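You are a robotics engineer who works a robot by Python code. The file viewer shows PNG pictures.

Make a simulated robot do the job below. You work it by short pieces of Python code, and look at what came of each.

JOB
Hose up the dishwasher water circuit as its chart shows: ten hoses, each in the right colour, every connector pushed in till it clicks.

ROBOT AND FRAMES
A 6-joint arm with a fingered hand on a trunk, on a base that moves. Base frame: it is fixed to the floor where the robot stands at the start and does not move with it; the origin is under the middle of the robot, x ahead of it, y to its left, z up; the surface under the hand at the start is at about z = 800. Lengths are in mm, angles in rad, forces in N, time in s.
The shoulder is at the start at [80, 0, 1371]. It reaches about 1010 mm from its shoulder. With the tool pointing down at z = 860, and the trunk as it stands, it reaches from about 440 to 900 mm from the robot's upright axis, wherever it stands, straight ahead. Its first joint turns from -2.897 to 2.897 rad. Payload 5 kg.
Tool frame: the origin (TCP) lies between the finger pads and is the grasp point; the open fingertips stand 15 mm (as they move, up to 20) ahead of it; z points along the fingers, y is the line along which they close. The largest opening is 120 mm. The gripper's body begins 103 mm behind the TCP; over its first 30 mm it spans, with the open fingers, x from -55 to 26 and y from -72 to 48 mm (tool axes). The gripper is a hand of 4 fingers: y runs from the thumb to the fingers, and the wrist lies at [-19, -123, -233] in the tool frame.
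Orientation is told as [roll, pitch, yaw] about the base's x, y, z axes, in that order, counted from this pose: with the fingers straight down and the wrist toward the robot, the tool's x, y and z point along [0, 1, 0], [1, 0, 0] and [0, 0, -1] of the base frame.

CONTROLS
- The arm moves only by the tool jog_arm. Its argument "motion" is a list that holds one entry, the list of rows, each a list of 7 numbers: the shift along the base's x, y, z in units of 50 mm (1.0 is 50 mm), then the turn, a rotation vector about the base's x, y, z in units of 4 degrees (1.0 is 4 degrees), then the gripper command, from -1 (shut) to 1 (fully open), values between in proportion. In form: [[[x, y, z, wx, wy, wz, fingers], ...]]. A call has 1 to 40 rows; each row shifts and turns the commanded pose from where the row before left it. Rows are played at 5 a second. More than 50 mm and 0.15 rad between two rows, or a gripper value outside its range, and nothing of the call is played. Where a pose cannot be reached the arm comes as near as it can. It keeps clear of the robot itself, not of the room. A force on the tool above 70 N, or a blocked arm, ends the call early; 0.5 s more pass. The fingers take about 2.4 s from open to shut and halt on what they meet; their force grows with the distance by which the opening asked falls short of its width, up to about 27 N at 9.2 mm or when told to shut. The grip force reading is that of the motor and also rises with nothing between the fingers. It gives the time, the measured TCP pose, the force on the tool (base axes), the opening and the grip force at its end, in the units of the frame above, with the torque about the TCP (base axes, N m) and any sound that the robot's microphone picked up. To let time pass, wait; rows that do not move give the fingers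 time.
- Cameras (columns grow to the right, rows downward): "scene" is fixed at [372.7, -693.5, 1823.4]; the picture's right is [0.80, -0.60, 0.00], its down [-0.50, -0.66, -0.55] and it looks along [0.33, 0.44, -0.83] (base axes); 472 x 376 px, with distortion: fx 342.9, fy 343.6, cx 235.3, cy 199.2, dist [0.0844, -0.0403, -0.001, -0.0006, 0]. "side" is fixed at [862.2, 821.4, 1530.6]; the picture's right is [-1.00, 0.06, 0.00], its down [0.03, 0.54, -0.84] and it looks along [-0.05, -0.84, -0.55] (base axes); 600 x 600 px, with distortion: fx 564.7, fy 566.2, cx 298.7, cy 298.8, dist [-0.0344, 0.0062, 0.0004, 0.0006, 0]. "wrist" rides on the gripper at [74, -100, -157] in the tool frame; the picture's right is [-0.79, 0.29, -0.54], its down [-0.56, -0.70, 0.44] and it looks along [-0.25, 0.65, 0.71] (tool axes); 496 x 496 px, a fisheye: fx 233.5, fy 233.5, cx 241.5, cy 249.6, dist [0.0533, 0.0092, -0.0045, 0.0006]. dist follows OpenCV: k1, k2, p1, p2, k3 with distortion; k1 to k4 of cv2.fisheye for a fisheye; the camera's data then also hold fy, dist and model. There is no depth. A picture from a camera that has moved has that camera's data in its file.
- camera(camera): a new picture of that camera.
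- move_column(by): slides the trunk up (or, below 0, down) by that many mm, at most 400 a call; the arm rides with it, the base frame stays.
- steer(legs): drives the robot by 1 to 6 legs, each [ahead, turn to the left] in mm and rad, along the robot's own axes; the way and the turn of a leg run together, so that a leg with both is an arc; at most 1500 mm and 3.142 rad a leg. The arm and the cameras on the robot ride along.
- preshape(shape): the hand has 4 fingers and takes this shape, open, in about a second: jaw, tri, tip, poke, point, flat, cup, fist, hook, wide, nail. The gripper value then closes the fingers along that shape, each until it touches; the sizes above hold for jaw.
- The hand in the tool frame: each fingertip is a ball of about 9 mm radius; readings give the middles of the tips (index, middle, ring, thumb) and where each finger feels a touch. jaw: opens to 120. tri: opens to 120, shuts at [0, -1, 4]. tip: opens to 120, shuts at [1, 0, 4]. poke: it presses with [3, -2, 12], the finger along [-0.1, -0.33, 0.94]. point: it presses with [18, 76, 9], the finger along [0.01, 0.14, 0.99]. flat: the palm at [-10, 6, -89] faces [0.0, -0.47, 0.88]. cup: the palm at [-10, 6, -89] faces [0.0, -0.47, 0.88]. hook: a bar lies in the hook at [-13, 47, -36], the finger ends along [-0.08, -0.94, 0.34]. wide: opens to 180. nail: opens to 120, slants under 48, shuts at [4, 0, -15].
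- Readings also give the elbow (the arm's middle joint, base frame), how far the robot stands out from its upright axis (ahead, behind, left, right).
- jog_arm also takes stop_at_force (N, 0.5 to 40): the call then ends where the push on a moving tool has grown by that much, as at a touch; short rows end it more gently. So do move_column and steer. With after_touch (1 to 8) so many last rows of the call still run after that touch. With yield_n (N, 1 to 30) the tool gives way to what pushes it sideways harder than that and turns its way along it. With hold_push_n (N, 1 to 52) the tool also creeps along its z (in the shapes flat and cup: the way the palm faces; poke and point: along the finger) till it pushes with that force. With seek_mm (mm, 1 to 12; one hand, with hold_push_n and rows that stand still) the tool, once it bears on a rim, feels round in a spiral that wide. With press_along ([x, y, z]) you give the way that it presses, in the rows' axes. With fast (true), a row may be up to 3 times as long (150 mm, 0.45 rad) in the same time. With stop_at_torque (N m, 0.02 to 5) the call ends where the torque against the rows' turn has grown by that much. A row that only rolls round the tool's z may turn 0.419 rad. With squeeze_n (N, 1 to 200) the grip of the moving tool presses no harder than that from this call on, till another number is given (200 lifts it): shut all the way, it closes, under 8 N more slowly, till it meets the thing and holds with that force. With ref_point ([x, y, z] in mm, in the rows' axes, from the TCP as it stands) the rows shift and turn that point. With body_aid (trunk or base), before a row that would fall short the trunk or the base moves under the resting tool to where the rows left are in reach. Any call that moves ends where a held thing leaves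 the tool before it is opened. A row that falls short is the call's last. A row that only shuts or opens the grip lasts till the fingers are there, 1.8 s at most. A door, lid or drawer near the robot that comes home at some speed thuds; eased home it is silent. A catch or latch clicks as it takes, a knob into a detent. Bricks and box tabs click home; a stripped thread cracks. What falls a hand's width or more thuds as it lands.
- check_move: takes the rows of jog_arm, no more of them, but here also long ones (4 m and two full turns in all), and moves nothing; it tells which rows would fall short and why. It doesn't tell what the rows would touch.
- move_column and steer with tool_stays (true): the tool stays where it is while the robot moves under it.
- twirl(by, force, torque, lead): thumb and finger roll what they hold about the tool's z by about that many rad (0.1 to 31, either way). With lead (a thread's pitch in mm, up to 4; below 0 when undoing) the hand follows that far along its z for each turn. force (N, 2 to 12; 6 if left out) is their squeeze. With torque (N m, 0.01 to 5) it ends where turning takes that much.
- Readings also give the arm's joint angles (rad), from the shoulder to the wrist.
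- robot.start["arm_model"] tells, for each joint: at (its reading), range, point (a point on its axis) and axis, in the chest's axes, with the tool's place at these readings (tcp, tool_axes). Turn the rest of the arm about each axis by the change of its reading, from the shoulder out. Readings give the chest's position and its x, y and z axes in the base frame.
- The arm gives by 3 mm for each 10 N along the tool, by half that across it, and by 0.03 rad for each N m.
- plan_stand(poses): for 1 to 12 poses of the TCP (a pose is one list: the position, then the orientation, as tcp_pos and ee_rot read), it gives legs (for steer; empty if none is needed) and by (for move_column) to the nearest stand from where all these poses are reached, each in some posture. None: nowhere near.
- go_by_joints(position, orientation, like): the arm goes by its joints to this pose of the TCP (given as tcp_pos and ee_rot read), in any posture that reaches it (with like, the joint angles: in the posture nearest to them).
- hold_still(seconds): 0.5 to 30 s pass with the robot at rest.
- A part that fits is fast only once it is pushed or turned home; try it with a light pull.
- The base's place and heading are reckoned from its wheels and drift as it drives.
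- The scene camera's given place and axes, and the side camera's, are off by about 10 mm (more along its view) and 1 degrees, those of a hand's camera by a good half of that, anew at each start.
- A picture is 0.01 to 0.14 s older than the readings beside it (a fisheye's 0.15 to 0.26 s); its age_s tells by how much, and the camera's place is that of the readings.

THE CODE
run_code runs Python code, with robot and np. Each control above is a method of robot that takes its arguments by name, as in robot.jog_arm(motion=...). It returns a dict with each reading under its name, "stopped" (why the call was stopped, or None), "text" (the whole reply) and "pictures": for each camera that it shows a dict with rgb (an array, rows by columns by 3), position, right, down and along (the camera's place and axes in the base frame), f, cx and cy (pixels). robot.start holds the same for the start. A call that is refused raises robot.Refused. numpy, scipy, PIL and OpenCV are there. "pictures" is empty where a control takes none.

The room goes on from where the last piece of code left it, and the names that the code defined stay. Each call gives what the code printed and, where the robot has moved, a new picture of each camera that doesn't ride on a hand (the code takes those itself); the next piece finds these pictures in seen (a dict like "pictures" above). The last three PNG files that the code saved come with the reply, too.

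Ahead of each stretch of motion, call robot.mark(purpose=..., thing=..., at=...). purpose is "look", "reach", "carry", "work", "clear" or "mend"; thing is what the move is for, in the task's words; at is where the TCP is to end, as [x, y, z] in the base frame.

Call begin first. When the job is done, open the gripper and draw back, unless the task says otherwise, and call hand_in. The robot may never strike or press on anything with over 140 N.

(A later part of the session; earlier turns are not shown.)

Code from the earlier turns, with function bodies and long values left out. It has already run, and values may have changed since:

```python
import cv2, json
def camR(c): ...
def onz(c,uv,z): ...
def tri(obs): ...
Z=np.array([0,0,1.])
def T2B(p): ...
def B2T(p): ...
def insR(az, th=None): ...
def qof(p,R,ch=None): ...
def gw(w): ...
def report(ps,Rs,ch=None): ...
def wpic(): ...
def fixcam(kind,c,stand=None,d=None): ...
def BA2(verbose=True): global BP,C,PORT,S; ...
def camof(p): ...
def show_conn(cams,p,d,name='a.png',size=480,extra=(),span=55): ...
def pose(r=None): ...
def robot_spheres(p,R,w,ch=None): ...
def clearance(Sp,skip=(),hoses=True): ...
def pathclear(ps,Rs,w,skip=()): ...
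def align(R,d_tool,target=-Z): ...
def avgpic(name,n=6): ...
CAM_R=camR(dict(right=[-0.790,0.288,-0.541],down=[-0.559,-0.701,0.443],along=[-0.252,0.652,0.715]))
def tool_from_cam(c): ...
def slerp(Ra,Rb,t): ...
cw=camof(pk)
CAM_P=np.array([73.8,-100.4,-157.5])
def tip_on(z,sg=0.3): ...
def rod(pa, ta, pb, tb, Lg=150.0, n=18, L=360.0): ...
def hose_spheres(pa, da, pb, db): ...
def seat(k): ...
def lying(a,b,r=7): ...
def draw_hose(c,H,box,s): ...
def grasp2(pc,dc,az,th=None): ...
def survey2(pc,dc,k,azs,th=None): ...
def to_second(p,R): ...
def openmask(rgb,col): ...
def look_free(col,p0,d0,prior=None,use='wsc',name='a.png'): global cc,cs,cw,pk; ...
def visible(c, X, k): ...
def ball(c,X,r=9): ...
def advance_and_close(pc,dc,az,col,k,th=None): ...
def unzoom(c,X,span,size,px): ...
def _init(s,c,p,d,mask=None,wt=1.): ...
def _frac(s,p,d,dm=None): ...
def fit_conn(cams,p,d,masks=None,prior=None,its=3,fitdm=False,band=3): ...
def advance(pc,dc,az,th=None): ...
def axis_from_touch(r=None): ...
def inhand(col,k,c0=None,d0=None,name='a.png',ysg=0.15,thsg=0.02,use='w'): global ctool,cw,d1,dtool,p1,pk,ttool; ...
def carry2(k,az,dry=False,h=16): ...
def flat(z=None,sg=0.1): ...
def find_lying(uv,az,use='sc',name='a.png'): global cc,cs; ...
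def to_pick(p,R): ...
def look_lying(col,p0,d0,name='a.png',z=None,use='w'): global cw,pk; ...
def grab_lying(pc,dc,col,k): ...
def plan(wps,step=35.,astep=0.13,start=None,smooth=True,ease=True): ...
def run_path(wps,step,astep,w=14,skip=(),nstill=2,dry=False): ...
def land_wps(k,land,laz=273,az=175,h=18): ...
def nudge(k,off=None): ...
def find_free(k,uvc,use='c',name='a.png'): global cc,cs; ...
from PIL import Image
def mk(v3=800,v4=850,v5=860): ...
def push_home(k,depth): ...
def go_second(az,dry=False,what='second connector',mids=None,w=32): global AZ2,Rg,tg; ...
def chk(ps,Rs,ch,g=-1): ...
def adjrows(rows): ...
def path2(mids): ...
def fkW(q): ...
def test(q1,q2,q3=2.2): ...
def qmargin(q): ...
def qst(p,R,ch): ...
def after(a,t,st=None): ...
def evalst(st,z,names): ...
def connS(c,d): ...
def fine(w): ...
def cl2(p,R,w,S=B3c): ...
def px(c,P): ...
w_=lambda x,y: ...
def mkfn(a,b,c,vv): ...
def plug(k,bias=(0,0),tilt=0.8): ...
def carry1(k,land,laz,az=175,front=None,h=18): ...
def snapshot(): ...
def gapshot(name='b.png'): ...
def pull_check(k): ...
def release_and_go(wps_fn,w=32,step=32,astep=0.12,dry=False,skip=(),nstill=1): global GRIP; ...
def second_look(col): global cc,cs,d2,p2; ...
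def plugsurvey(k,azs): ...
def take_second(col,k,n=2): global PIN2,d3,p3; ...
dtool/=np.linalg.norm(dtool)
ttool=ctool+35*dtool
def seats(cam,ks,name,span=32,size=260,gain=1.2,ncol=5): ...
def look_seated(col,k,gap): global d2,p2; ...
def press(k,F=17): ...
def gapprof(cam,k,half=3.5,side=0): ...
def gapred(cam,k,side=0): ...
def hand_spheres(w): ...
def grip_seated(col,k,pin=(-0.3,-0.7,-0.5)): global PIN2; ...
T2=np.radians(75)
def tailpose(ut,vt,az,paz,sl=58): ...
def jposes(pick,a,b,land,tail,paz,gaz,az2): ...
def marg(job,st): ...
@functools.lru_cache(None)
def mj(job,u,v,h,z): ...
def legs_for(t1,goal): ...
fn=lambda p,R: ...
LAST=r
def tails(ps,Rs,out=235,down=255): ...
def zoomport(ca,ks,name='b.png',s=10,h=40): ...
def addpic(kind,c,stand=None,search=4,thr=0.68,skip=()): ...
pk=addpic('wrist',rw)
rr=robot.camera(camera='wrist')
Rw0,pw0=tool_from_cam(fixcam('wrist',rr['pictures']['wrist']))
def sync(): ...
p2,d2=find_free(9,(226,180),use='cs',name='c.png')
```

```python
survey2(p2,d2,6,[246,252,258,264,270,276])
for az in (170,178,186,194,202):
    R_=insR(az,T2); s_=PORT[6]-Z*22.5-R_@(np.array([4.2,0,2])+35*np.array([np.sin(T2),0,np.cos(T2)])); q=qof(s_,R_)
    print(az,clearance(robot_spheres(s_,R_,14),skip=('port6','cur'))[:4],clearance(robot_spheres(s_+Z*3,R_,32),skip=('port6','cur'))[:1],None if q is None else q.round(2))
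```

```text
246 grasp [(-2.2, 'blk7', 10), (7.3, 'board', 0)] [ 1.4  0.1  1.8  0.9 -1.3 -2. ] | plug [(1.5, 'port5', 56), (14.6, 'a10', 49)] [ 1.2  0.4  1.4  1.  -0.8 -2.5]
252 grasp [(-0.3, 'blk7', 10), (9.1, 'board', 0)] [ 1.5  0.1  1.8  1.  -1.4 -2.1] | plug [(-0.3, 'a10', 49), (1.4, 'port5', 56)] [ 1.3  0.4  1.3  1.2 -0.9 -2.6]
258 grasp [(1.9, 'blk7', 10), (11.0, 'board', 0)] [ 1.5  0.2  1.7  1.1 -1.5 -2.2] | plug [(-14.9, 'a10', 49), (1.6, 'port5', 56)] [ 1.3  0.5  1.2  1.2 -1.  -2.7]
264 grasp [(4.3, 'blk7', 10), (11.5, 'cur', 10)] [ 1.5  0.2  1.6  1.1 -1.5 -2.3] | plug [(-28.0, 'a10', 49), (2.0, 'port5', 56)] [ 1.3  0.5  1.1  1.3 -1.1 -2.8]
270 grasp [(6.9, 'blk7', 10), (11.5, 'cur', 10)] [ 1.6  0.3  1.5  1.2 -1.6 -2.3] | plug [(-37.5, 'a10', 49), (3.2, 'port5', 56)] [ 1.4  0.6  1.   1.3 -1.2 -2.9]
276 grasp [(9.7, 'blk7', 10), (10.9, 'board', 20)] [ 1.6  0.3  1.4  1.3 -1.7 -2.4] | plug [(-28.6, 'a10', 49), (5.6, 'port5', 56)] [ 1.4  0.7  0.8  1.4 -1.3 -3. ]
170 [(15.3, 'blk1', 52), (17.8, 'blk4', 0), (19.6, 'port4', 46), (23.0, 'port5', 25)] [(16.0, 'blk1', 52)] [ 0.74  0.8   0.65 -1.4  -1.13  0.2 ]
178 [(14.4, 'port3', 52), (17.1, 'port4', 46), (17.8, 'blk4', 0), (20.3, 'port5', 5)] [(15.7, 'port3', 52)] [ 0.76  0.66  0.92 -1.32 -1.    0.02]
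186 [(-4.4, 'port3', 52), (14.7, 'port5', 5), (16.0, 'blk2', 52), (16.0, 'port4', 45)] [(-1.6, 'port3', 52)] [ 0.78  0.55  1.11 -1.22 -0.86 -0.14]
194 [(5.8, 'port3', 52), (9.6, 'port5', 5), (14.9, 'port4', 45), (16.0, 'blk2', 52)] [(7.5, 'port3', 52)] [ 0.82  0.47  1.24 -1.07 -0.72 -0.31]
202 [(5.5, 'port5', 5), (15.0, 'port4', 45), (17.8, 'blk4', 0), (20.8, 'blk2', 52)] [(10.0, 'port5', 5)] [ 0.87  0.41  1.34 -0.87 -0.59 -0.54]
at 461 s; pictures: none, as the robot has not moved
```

```python
def dry_mids(az,mids,w=32):
    tg,Rg,_=grasp2(p2,d2,az); p,R=pose(); back=p-R[:,2]*38+Z*12; pre=tg-Rg[:,2]*33
    wps=[(back,R,None)]+[(T2B(m),slerp(R,Rg,s),None) for m,s in mids]+[(pre-Rg[:,2]*32+Z*24,slerp(R,Rg,0.95),None),(pre,Rg,gw(w+1),20)]
    rows,ps,Rs=plan(wps,30,0.11); report(ps,Rs); print(pathclear(ps,Rs,w), B2T(pre).round(), B2T(Rg[:,2]).round(2)); return ps,Rs
for mids in ([([-285,930,975],0.12),([-395,800,965],0.45),([-385,705,930],0.78)],
             [([-275,925,975],0.12),([-380,800,965],0.45),([-375,710,930],0.75)],
             [([-280,925,975],0.15),([-395,770,955],0.55)]):
    ps,Rs=dry_mids(267,mids)
for x,y in zip(ps,Rs): print(B2T(x).round(),qof(x,y).round(2),clearance(robot_spheres(x,y,32))[:1])
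```

```text
21 rows; qmin [ 0.8  -0.08  0.85 -1.34 -1.68 -2.24] qmax [ 1.63  0.7   2.26  1.19 -0.85  0.01] max dq 0.23
[(7.9, 'cur', 'sph20', 'row0'), (19.5, 'port9', 'sph0', 'row0'), (28.1, 'port6', 'sph46', 'row0'), (32.6, 'blk4', 'sph52', 'row0')] [-317.  716.  857.] [-0.05  0.78 -0.63]
21 rows; qmin [ 0.83 -0.07  0.85 -1.34 -1.68 -2.24] qmax [ 1.63  0.7   2.25  1.19 -0.85  0.01] max dq 0.22
[(7.8, 'cur', 'sph20', 'row0'), (19.3, 'port9', 'sph0', 'row0'), (27.8, 'port6', 'sph46', 'row0'), (32.3, 'blk9', 'sph0', 'row0')] [-317.  716.  857.] [-0.05  0.78 -0.63]
21 rows; qmin [ 0.85 -0.04  0.85 -1.34 -1.68 -2.24] qmax [ 1.63  0.7   2.23  1.19 -0.85  0.01] max dq 0.23
[(7.6, 'cur', 'sph20', 'row0'), (19.2, 'port9', 'sph0', 'row0'), (27.8, 'port6', 'sph46', 'row0'), (32.3, 'blk9', 'sph0', 'row0')] [-317.  716.  857.] [-0.05  0.78 -0.63]
[-195.  958.  924.] [ 0.92  0.7   0.85 -1.34 -0.85  0.01] [(7.6, 'cur', 20)]
[-220.  958.  938.] [ 0.89  0.68  0.93 -1.3  -0.89 -0.05] [(30.0, 'cur', 20)]
[-243.  951.  955.] [ 0.87  0.6   1.15 -1.13 -0.88 -0.26] [(41.1, 'cur', 20)]
[-265.  937.  970.] [ 0.86  0.52  1.36 -0.97 -0.9  -0.46] [(39.0, 'cur', 23)]
[-285.  921.  975.] [ 0.86  0.45  1.51 -0.82 -0.9  -0.61] [(39.0, 'cur', 23)]
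[-307.  901.  974.] [ 0.86  0.37  1.66 -0.68 -0.91 -0.74] [(41.3, 'cur', 23)]
[-329.  878.  972.] [ 0.85  0.29  1.79 -0.54 -0.93 -0.85] [(44.9, 'cur', 21)]
[-351.  852.  969.] [ 0.86  0.21  1.92 -0.4  -0.96 -0.96] [(50.4, 'cur', 20)]
[-370.  826.  966.] [ 0.87  0.14  2.03 -0.27 -0.98 -1.06] [(58.9, 'cur', 20)]
[-385.  801.  962.] [ 0.9   0.07  2.12 -0.12 -1.   -1.16] [(68.0, 'cur', 20)]
[-394.  780.  957.] [ 0.95  0.01  2.18  0.05 -1.02 -1.28] [(74.4, 'cur', 20)]
[-394.  762.  953.] [ 1.04 -0.02  2.22  0.26 -1.06 -1.42] [(74.8, 'cur', 20)]
[-384.  745.  947.] [ 1.16 -0.04  2.23  0.49 -1.13 -1.59] [(68.6, 'cur', 20)]
[-368.  728.  940.] [ 1.3  -0.04  2.21  0.7  -1.23 -1.75] [(61.5, 'cur', 20)]
[-349.  713.  931.] [ 1.43 -0.01  2.15  0.89 -1.36 -1.88] [(57.9, 'cur', 20)]
[-331.  701.  921.] [ 1.53  0.04  2.07  1.02 -1.49 -1.98] [(58.6, 'cur', 20)]
[-319.  693.  910.] [ 1.6   0.09  1.97  1.12 -1.6  -2.06] [(55.4, 'cur', 10)]
[-315.  692.  899.] [ 1.63  0.14  1.88  1.18 -1.67 -2.12] [(51.4, 'cur', 10)]
[-316.  697.  884.] [ 1.62  0.15  1.81  1.18 -1.68 -2.16] [(40.5, 'cur', 10)]
[-316.  709.  866.] [ 1.6   0.18  1.72  1.19 -1.66 -2.22] [(23.1, 'cur', 10)]
[-317.  716.  857.] [ 1.59  0.19  1.67  1.19 -1.65 -2.24] [(14.9, 'cur', 10)]
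at 461 s; pictures: none, as the robot has not moved
```

```python
r=go_second(267,what='other end of the blue hose 6-9',mids=[([-272,925,972],0.15),([-378,775,950],0.57)],w=29)
sync(); second_look('blue')
```

```text
20 rows; qmin [ 0.87 -0.02  0.86 -1.34 -1.68 -2.24] qmax [ 1.63  0.7   2.19  1.19 -0.85  0.01] max dq 0.24
[(7.8, 'cur', 'sph20', 'row0'), (19.6, 'port9', 'sph0', 'row0'), (28.3, 'port6', 'sph46', 'row0'), (32.7, 'blk4', 'sph52', 'row0')]
every row is in reach
t 463.0 tcp(T) [-182.6  955.6  914.5] F(T) [ 0.8 -0.5 -0.4] M(T) [-0.    0.01  0.02] w 29.9 gf 0.0 tips [12.0, 24.4, 4.6] [-0.5, -26.4, 3.4] stopped None
   | joints allow a turn about the tool's z of: [0.349, -1.047]
t 467.8 tcp(T) [-318.7  713.9  854.5] F(T) [0.4 0.7 0.1] M(T) [0.   0.01 0.01] w 29.1 gf 0.0 tips [12.1, 24.1, 5.3] [0.2, -24.9, 4.5] stopped None
   | mean force: [0.07, 0.07, -0.16]
   | joints allow a turn about the tool's z of: [1.745, -1.047]
   err(T) [-1.6 -2.3 -2.8]
sync [-1.2  1.4 -0.2]
ports [] conn [-320.1  738.5  832.5] [-0.302 -0.388 -0.871] in tool [ 0.4 -1.  34.2] [0.963 0.087 0.254] vis-read [ 0.  0. -0.]
at 468 s; pictures: scene, side, gap.png, a.png
```

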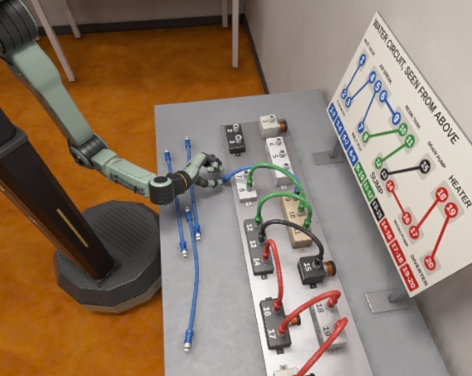

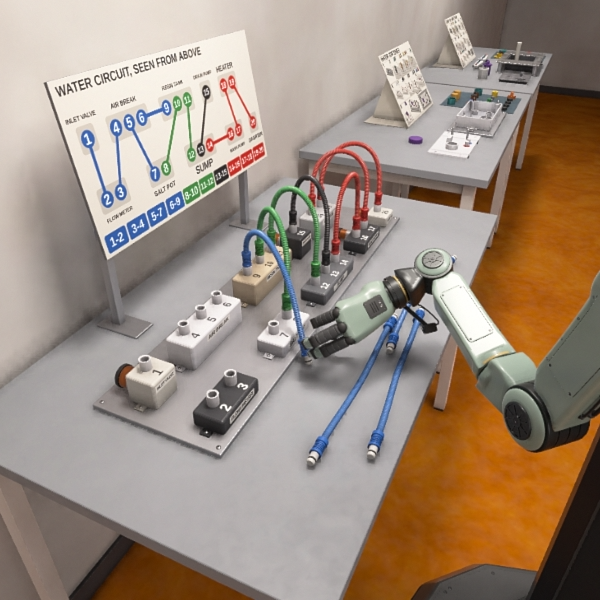

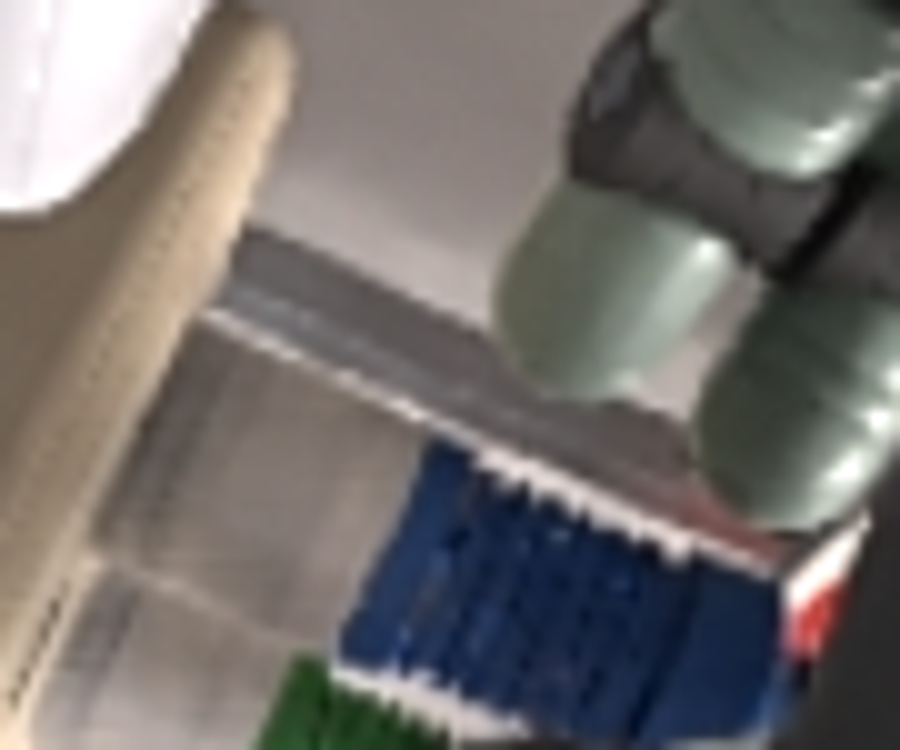

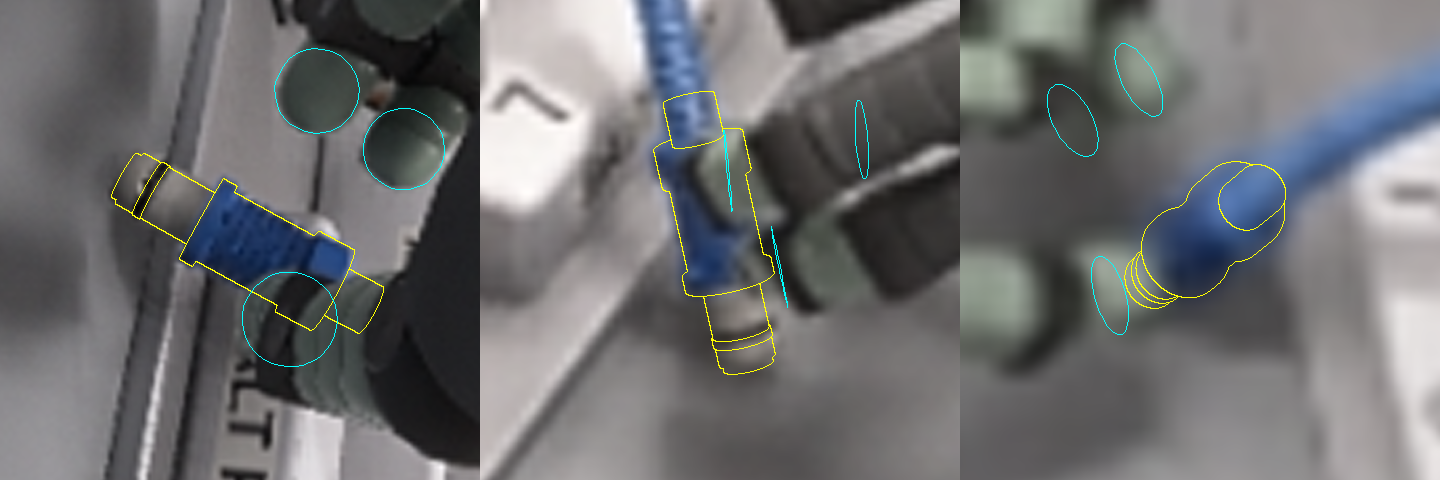

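```python
t_,R_,_=grasp2(p2,d2,267); print(clearance(robot_spheres(t_,R_,29),skip=('cur',))[:3])
ok=take_second('blue',6); print(ok)
if ok: plugsurvey(6,[172,176,180,196,200])
```

```text
[(6.0, 'blk7', 10), (11.7, 'board', 20), (15.3, 'B2', 52)]
delta [  0.592  28.865 -18.881] [ 0.076 -0.043 -0.017]
t 468.9 tcp(T) [-317.3  743.3  836.4] F(T) [ 0.5 -0.4 -0.6] M(T) [0.03 0.01 0.02] w 29.1 gf 0.1 tips [12.1, 24.1, 5.3] [0.2, -24.9, 4.5] stopped None
   | joints allow a turn about the tool's z of: [1.745, -1.047]
ports [] conn [-320.5  739.6  832.1] [-0.308 -0.406 -0.86 ] in tool [4.8 0.9 0.3] [0.97  0.012 0.244] vis-read [-0.9 -1.  -0.8]
corr [0. 0. 0.]
t 470.6 tcp(T) [-317.1  743.1  836.4] F(T) [-0.3 -0.4 -0.1] M(T) [-0.02 -0.   -0.01] w 12.4 gf 21.1 tips [11.1, 14.0, 4.4] [0.7, -15.3, 3.0] stopped None
   | mean force: [-0.01, 0.12, 0.08]
   | touch: [[11.9, 7.9, 2.0], [-9.7, 9.4, 0.3], -, [1.2, -8.4, -0.2]]
   | joints allow a turn about the tool's z of: [1.745, -1.047]
[[11.1, 14.0, 4.4], [-11.7, 12.9, 4.3], [-32.9, -7.8, -72.3], [0.7, -15.3, 3.0]]
prior d [ 0.97  -0.025  0.244]
ports seen [] touch axis [ 1.6  0.4 -4.2] in tool [ 4.8  0.3 -1.6] [ 0.969 -0.02   0.248] theta 75.6 tip-port [ -25.3 -228.2  -90.8] d [-0.277 -0.405 -0.871] vis-read [-1.  -0.9 -0.9]
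True
172 [(16.7, 'port4', 46), (17.8, 'blk4', 0), (23.7, 'blk1', 52)] [(19.6, 'port4', 46)] [ 0.75  0.75  0.72 -1.41 -1.09  0.18]
176 [(15.6, 'port4', 46), (17.8, 'blk4', 0), (19.2, 'port3', 52)] [(18.6, 'port4', 46)] [ 0.76  0.68  0.86 -1.37 -1.02  0.09]
180 [(7.2, 'port3', 52), (14.2, 'blk2', 52), (15.6, 'port4', 46)] [(8.3, 'port3', 52)] [ 0.77  0.62  0.96 -1.33 -0.95  0.01]
196 [(9.5, 'port5', 7), (12.2, 'blk2', 52), (12.3, 'port3', 52)] [(13.2, 'port3', 52)] [ 0.84  0.45  1.26 -1.07 -0.66 -0.32]
200 [(7.8, 'port5', 6), (14.9, 'port4', 45), (16.0, 'blk2', 52)] [(11.7, 'port5', 7)] [ 0.87  0.42  1.31 -0.97 -0.59 -0.43]
at 471 s; pictures: scene, side, c.png, a.png
```

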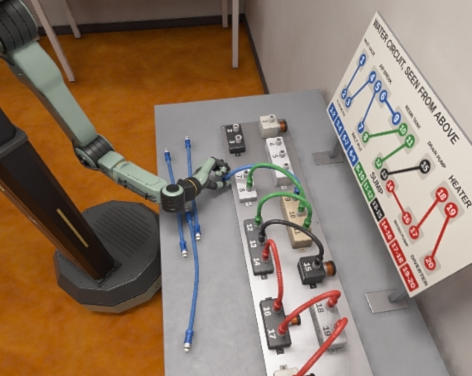

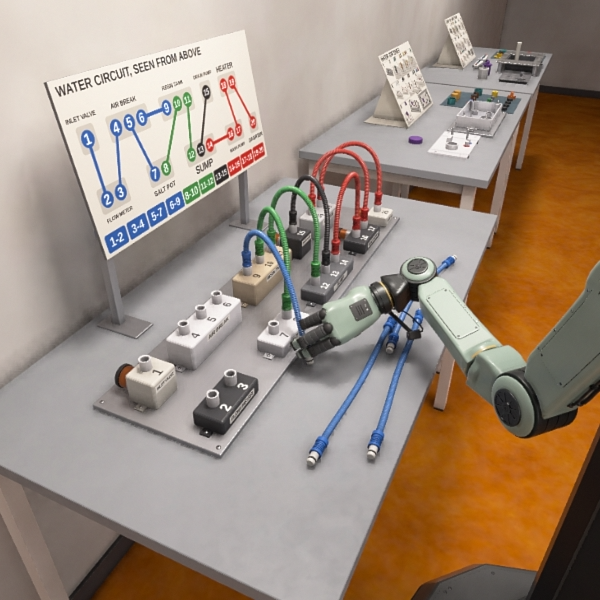

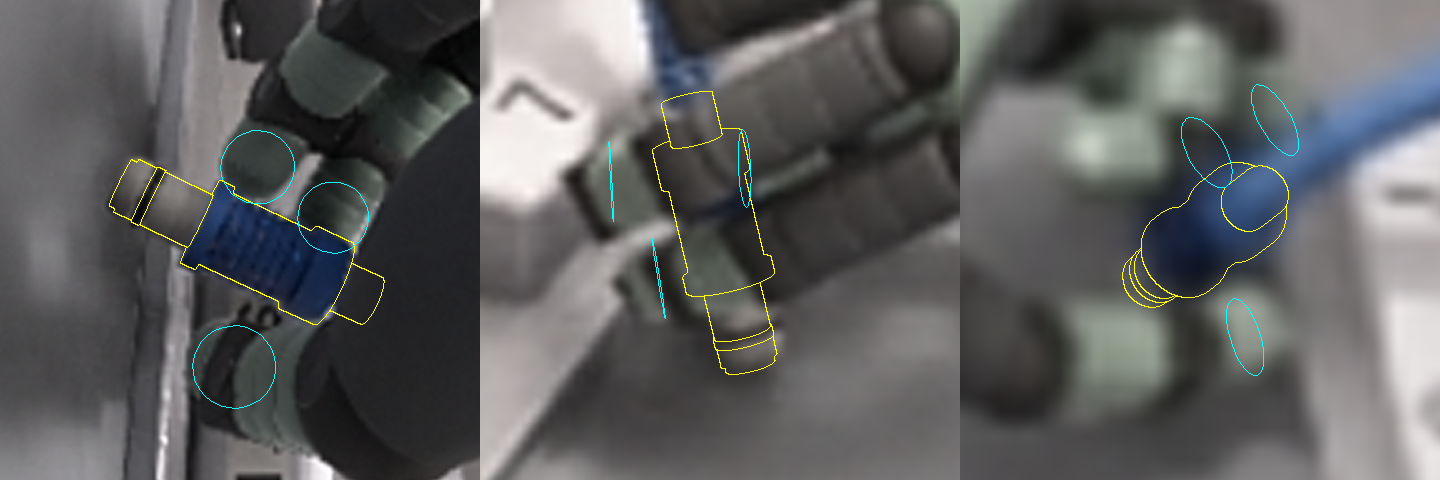

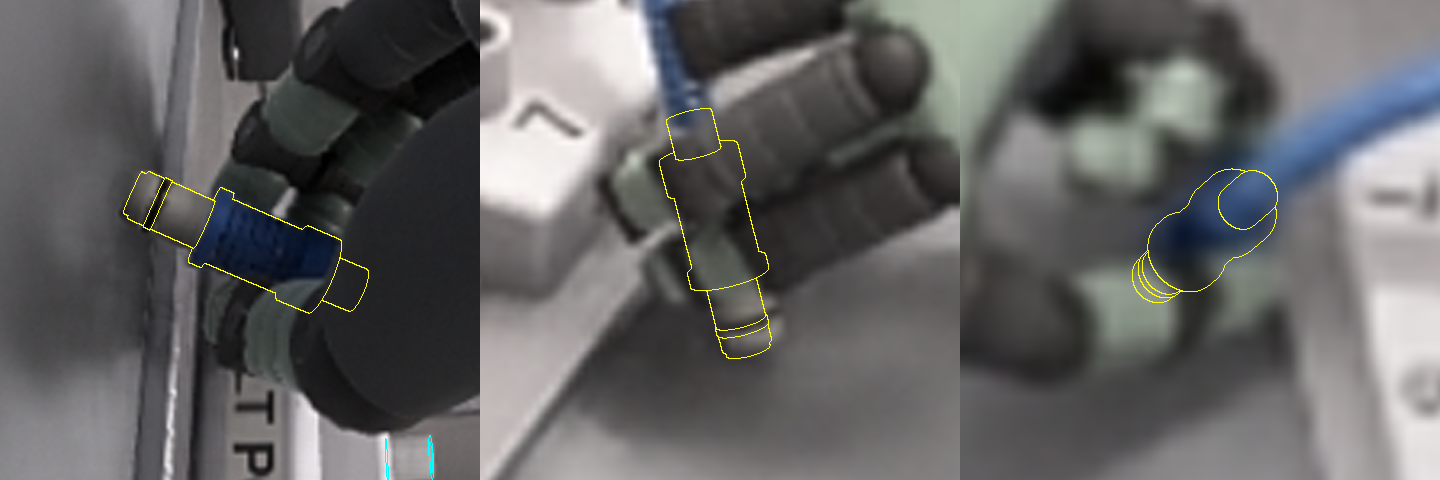

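```python
sync(); p,R=pose(); az=175; Ri=align(insR(az,T2),dtool); pre=PORT[6]+Z*17-Ri@ttool; print(B2T(pre))
wps=[(p+T2B([-6,-2,42]),slerp(R,Ri,0.1),-1,20),(T2B([-345,785,938]),slerp(R,Ri,0.42),-1),(T2B([-338,885,962]),slerp(R,Ri,0.8),-1),(pre,Ri,-1,16)]
rows,ps,Rs=plan(wps,24,0.11); tipS=np.array([np.r_[a+b@ttool,7] for a,b in zip(ps,Rs)]); print('tip',clearance(tipS[2:],skip=('cur',))[:3])
run_path(wps,24,0.11,skip=('cur',),dry=True)
for x,y in zip(ps,Rs): print(B2T(x).round(),qof(x,y).round(2),clearance(robot_spheres(x,y,14),skip=('cur',))[:1])
```

```text
sync [-0.4  1.3 -0.9]
[-301.245  951.372  949.657]
tip [(10.0, 'port6', 16), (32.0, 'blk4', 16), (35.3, 'port5', 14)]
19 rows; qmin [ 0.75  0.03  0.97 -1.31 -1.56 -2.23] qmax [ 1.56  0.68  2.09  1.22 -0.92 -0.03] max dq 0.22
[(11.2, 'blk7', 'sph10', 'row0'), (23.7, 'board', 'sph0', 'row0'), (29.4, 'B2', 'sph52', 'row0'), (31.2, 'table', 'sph0', 'row0')]
every row is in reach 21
[-319.  741.  847.] [ 1.56  0.21  1.58  1.22 -1.56 -2.23] [(11.2, 'blk7', 10)]
[-322.  740.  867.] [ 1.55  0.16  1.71  1.18 -1.5  -2.15] [(23.4, 'blk7', 0)]
[-325.  741.  883.] [ 1.52  0.12  1.82  1.11 -1.43 -2.07] [(32.2, 'blk7', 0)]
[-330.  745.  898.] [ 1.47  0.08  1.93  1.01 -1.33 -1.97] [(40.9, 'blk7', 0)]
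[-336.  754.  912.] [ 1.39  0.05  2.01  0.88 -1.23 -1.86] [(50.8, 'blk7', 0)]
[-341.  765.  924.] [ 1.31  0.03  2.06  0.72 -1.13 -1.74] [(55.5, 'port7', 0)]
[-344.  778.  934.] [ 1.22  0.03  2.09  0.53 -1.05 -1.6 ] [(59.5, 'port7', 0)]
[-345.  790.  940.] [ 1.13  0.04  2.09  0.33 -0.98 -1.45] [(63.1, 'port7', 0)]
[-345.  805.  946.] [ 1.05  0.07  2.06  0.11 -0.94 -1.29] [(67.3, 'port7', 0)]
[-344.  822.  952.] [ 0.97  0.12  2.01 -0.12 -0.92 -1.12] [(66.3, 'a10', 20)]
[-342.  840.  956.] [ 0.9   0.17  1.94 -0.34 -0.92 -0.96] [(68.1, 'a10', 20)]
[-341.  859.  960.] [ 0.84  0.24  1.84 -0.54 -0.93 -0.8 ] [(72.6, 'a10', 20)]
[-339.  876.  962.] [ 0.79  0.3   1.73 -0.73 -0.96 -0.65] [(62.4, 'port5', 56)]
[-337.  892.  962.] [ 0.77  0.37  1.61 -0.87 -0.98 -0.52] [(54.5, 'port5', 56)]
[-332.  906.  961.] [ 0.75  0.43  1.5  -0.98 -1.   -0.43] [(49.7, 'port5', 56)]
[-325.  920.  959.] [ 0.75  0.49  1.37 -1.08 -1.02 -0.32] [(45.8, 'port6', 0)]
[-316.  933.  956.] [ 0.75  0.56  1.23 -1.17 -1.04 -0.21] [(41.7, 'port6', 0)]
[-306.  946.  952.] [ 0.75  0.64  1.06 -1.27 -1.06 -0.09] [(37.6, 'port6', 0)]
[-301.  951.  950.] [ 0.75  0.68  0.97 -1.31 -1.07 -0.03] [(35.6, 'port6', 0)]
at 471 s; pictures: scene, side
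```

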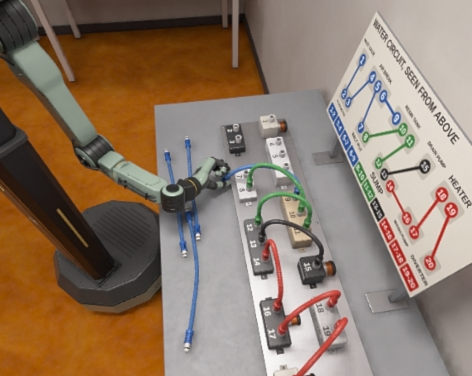

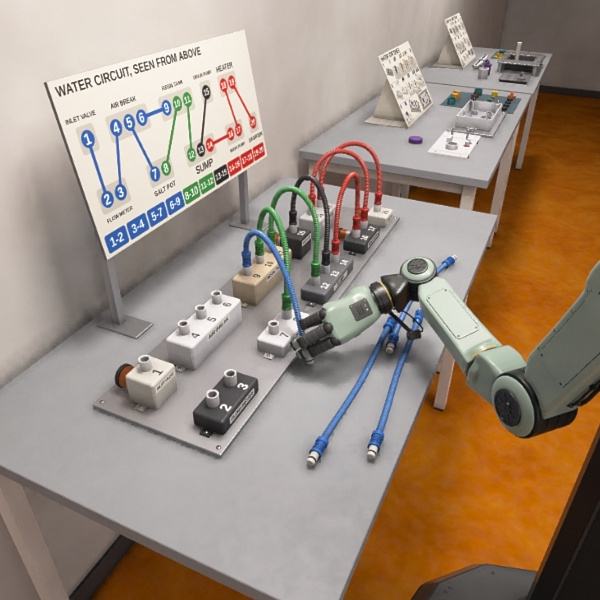

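```python
wps=[(p+T2B([-3,0,40]),slerp(R,Ri,0.1),-1,20),(T2B([-328,792,928]),slerp(R,Ri,0.42),-1),(T2B([-320,888,957]),slerp(R,Ri,0.8),-1),(pre,Ri,-1,16)]
rows,ps,Rs=plan(wps,24,0.11); tipS=np.array([np.r_[a+b@ttool,7] for a,b in zip(ps,Rs)]); cl=clearance(tipS[2:-2],skip=('cur',))[:3]; print('tip',cl); assert cl[0][0]>10
robot.mark(purpose='carry',thing='blue hose connector to port 6',at=(pre-Z*37).tolist())
r=run_path(wps,24,0.11,skip=('cur',))
sync(); inhand('blue',6,thsg=0.015); zoomport(cw,[6,5])
```

```text
tip [(18.1, 'port6', 13), (28.6, 'port7', 5), (29.8, 'blk7', 2)]
18 rows; qmin [ 0.75  0.05  0.97 -1.31 -1.56 -2.23] qmax [ 1.56  0.68  2.04  1.22 -0.89 -0.03] max dq 0.23
[(10.6, 'blk7', 'sph10', 'row0'), (23.7, 'board', 'sph0', 'row0'), (29.9, 'B2', 'sph52', 'row0'), (31.7, 'table', 'sph0', 'row0')]
every row is in reach 20
t 474.9 tcp(T) [-300.7  947.7  952.4] F(T) [-0.4  0.  -0.5] M(T) [ 0.04 -0.07  0.02] w 0.0 gf 0.1 tips [11.6, 8.0, 5.1] [0.0, -9.5, 3.9] stopped stopped in row 19: the held thing left the tool; the commanded pose is now the measured one
   | joints allow a turn about the tool's z of: [0.698, -1.222]
   | stopped in row 19: the held thing left the tool; the commanded pose is now the measured one
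   err(T) [ 0.6 -3.7  2.7]
sync [ 0.  -1.1 -0.7]
ports seen [4, 5, 6] touch axis None in tool [-2.9  0.6 -7.7] [ 0.962 -0.009  0.272] theta 74.2 tip-port [-1.5 -1.9 28.2] d [ 0.03   0.006 -1.   ] vis-read [-0.1  0.7  0.2]
at 475 s; pictures: scene, side, a.png, b.png
```

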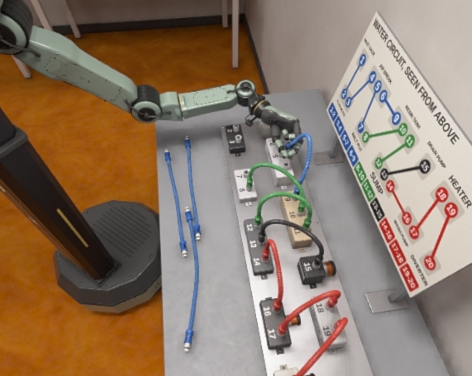

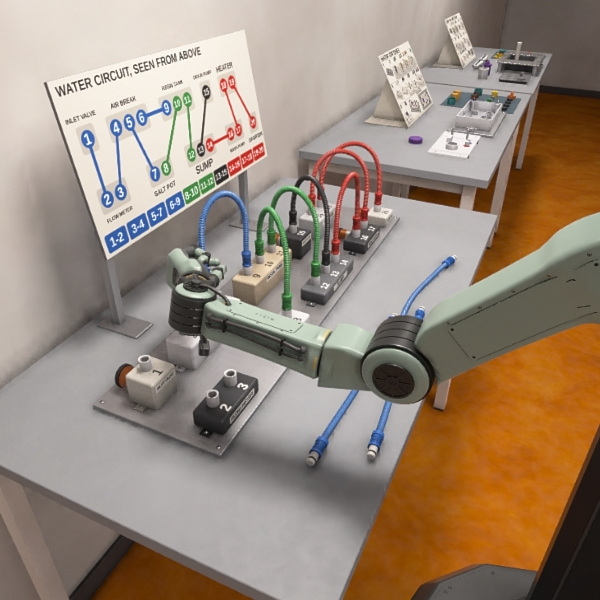

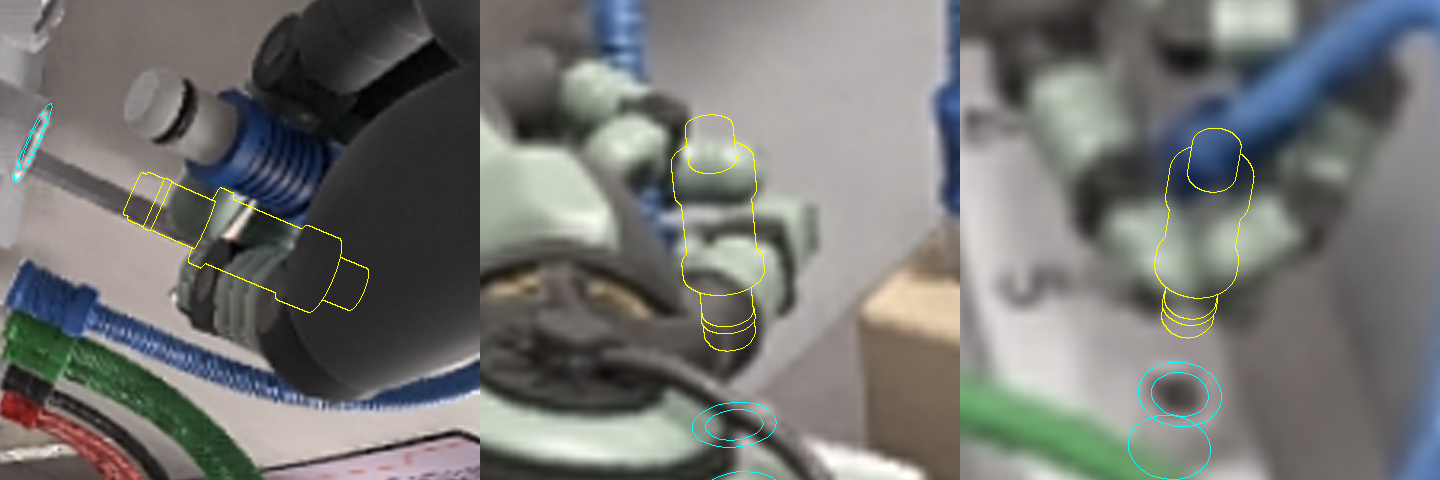

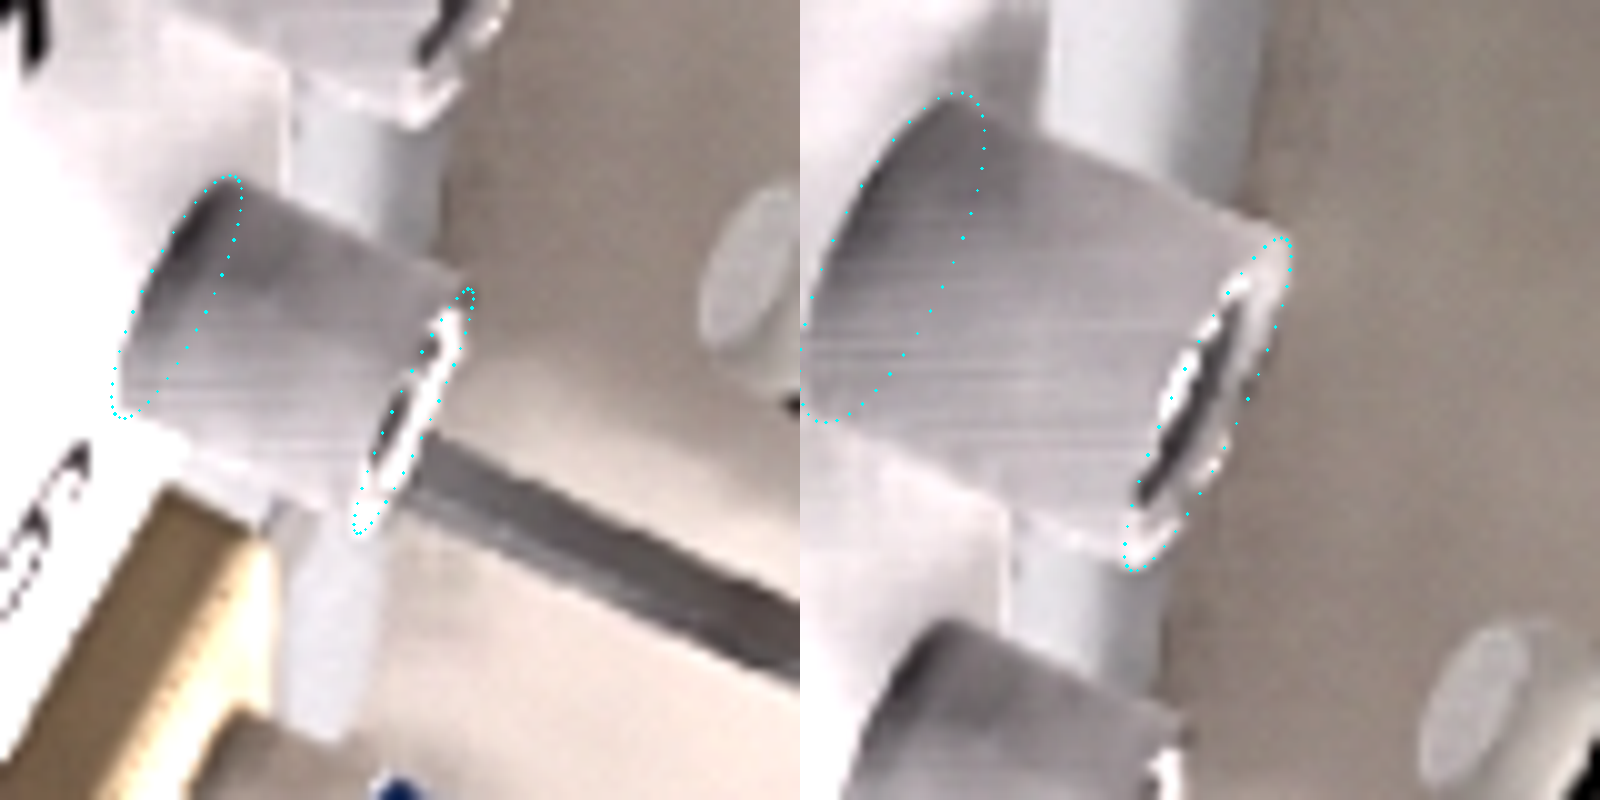

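```python
print(LAST['text'])
a=avgpic('wrist',4); cw=camof(pk); cw=dict(cw); cw['rgb']=a['rgb']
Image.fromarray(np.clip(a['rgb']*1.2,0,255).astype(np.uint8)).resize((1240,1240),Image.BICUBIC).save('a.png')
cs=fixcam('side',avgpic('side',4)); cc=fixcam('scene',avgpic('scene',4))
Image.fromarray(np.clip(cs['rgb'],0,255).astype(np.uint8)).crop((150,180,290,320)).resize((980,980),Image.BICUBIC).save('b.png')
Image.fromarray(np.clip(cc['rgb'],0,255).astype(np.uint8)).crop((235,90,335,190)).resize((1000,1000),Image.BICUBIC).save('c.png')
```

```text
time_s: 474.9
tcp_pos: [977.5, -178.5, 952.4]
ee_rot: [-1.321, -0.019, -0.56]
ft_force: [0.2, 0.3, -0.5]
moment: [-0.08, 0.0, 0.02]
gripper_width: 0.0
grip_force: 0.1
shape: tri
fingertips: [[11.6, 8.0, 5.1], [-10.4, 6.9, 4.4], [-32.6, -7.7, -65.4], [0.0, -9.5, 3.9]]
joint angles: [0.754, 0.665, 0.0, 1.002, -1.302, -1.065, -0.051]
elbow: [681.5, 216.6, 1030.8]
joints allow a turn about the tool's z of: [0.698, -1.222]
trunk travel left (down, up): [-605.0, 235.0]
robot x, y, heading: [350.7, 314.1, 0.317]
stands out: [590.0, 296.0, 338.0, 694.0]
chest position: [348.5, 313.1, 1328.4]
chest axes: [[0.9499, 0.3127, 0.0001], [-0.3127, 0.9499, 0.0001], [0.0, -0.0001, 1.0]]
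stopped in row 19: the held thing left the tool; the commanded pose is now the measured one
at 475 s; pictures: a.png, b.png, c.png
```

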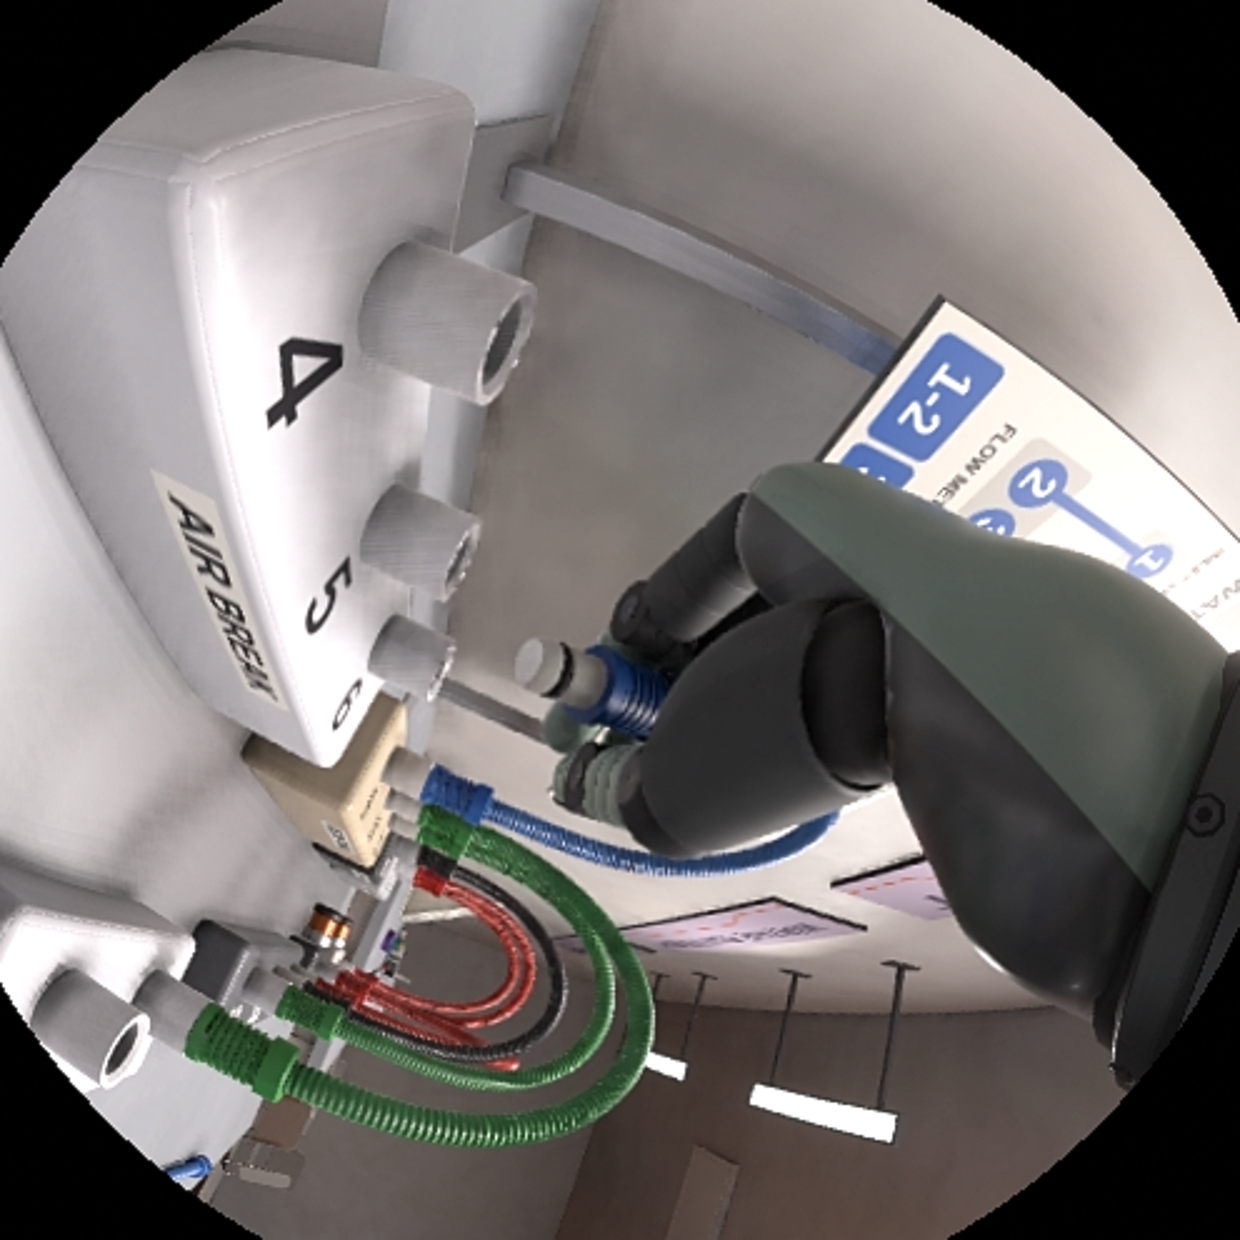

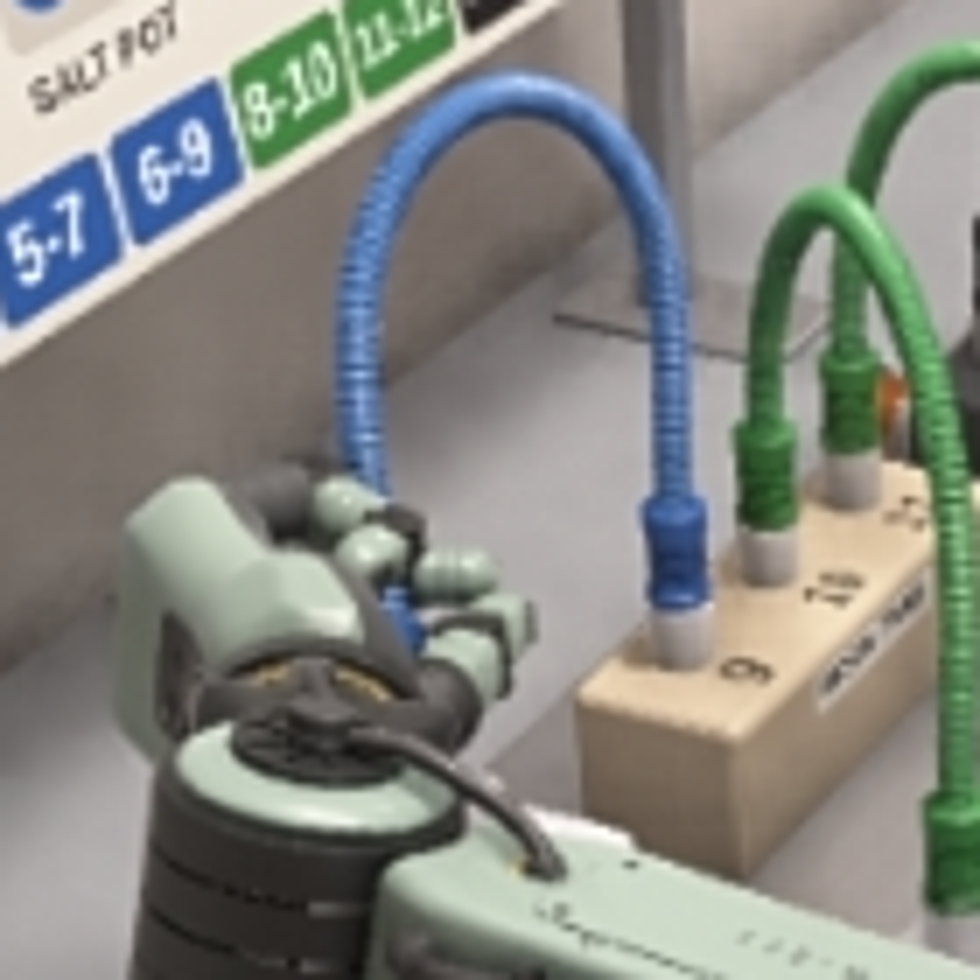

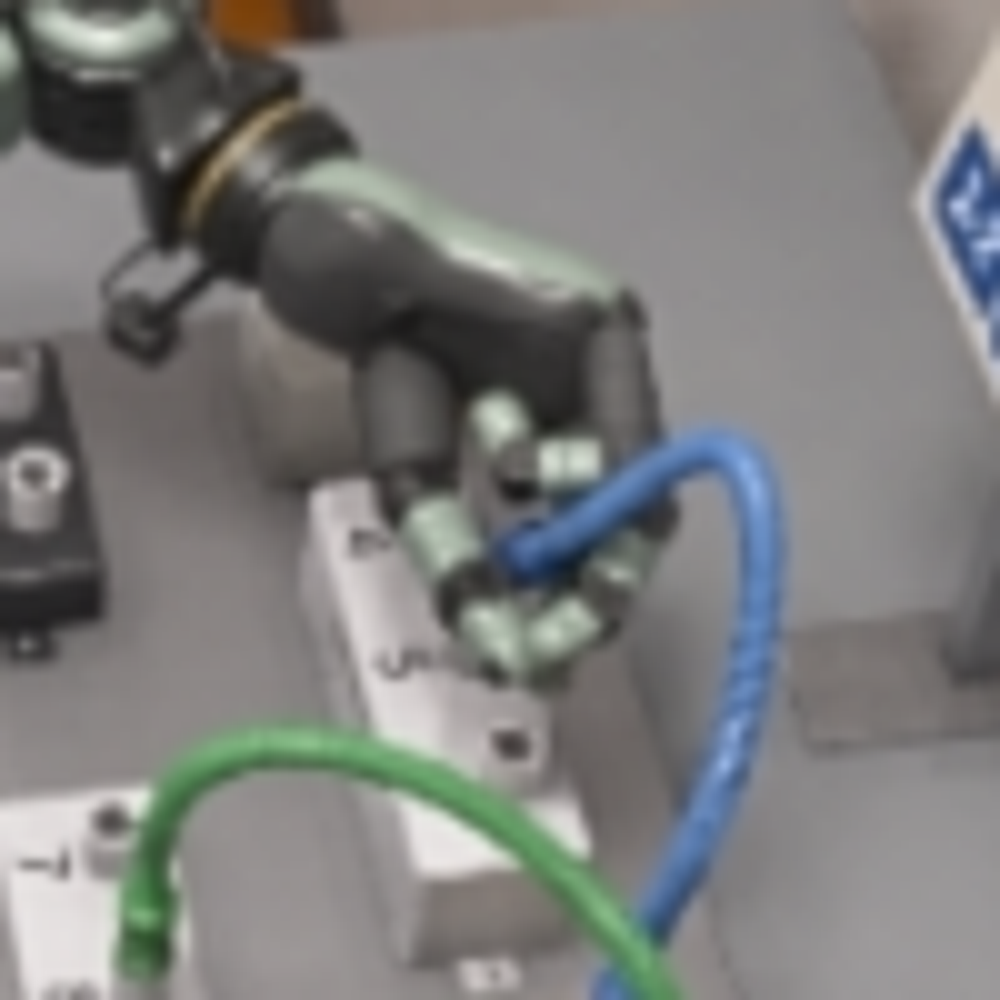

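```python
top=tri([(cc,(235+520/10-0.5,90+552/10-0.5)),(cs,(150+385/7-0.5,180+560/7-0.5))]); print(top)
```

```text
(array([ 994.522, -169.667,  979.974]), array([ 2.678, -2.013,  1.777,  1.059]))
at 475 s; pictures: none, as the robot has not moved
```

```python
def thumbmask():
    m=np.zeros((496,496),np.uint8); cv2.fillPoly(m,[np.array([(252,304),(258,292),(266,274),(276,262),(330,240),(330,360),(252,360)],np.int32)],1); return m.astype(bool)
Rw,pw=tool_from_cam(cw)
best=[]
for zt in (-35,-48):
    # start from rays through the tip face and the collar
    def onplane(uv,zz):
        a_=onz(cw,uv,900)[0]; dr=a_-cw['position']; t=(zz-(cw['position']-pw)@Rw[:,2])/(dr@Rw[:,2]); return cw['position']+t*dr
    tp_=onplane((211.5,264.5),zt-8); cl_=onplane((241,273.5),zt); d0=(tp_-cl_); L_=np.linalg.norm(d0); d0/=L_
    pA,dA=fit_conn([cw],tp_-35*d0,d0,masks=[thumbmask()],its=6,band=4)
    print(L_,'conn',B2T(pA).round(1),B2T(dA),'tool',(Rw.T@(pA-pw)).round(1),Rw.T@dA,'tip-port6',B2T(pA+35*dA-PORT[6]).round(1)); best.append((pA,dA))
show_conn([cw,cs,cc],*best[0],'a.png',span=62); show_conn([cw,cs,cc],*best[1],'b.png',span=62)
```

```text
27.960503721745663 conn [-340.2  950.4  947.8] [-0.459 -0.328 -0.826] tool [ 13.8  -1.7 -38.2] [ 0.9   -0.378 -0.219] tip-port6 [-52.3 -13.1  25.5]
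25.694917988521613 conn [-340.1  950.4  947.9] [-0.454 -0.326 -0.829] tool [ 13.7  -1.7 -38.1] [ 0.902 -0.375 -0.214] tip-port6 [-52.1 -13.   25.5]
at 475 s; pictures: a.png, b.png
```

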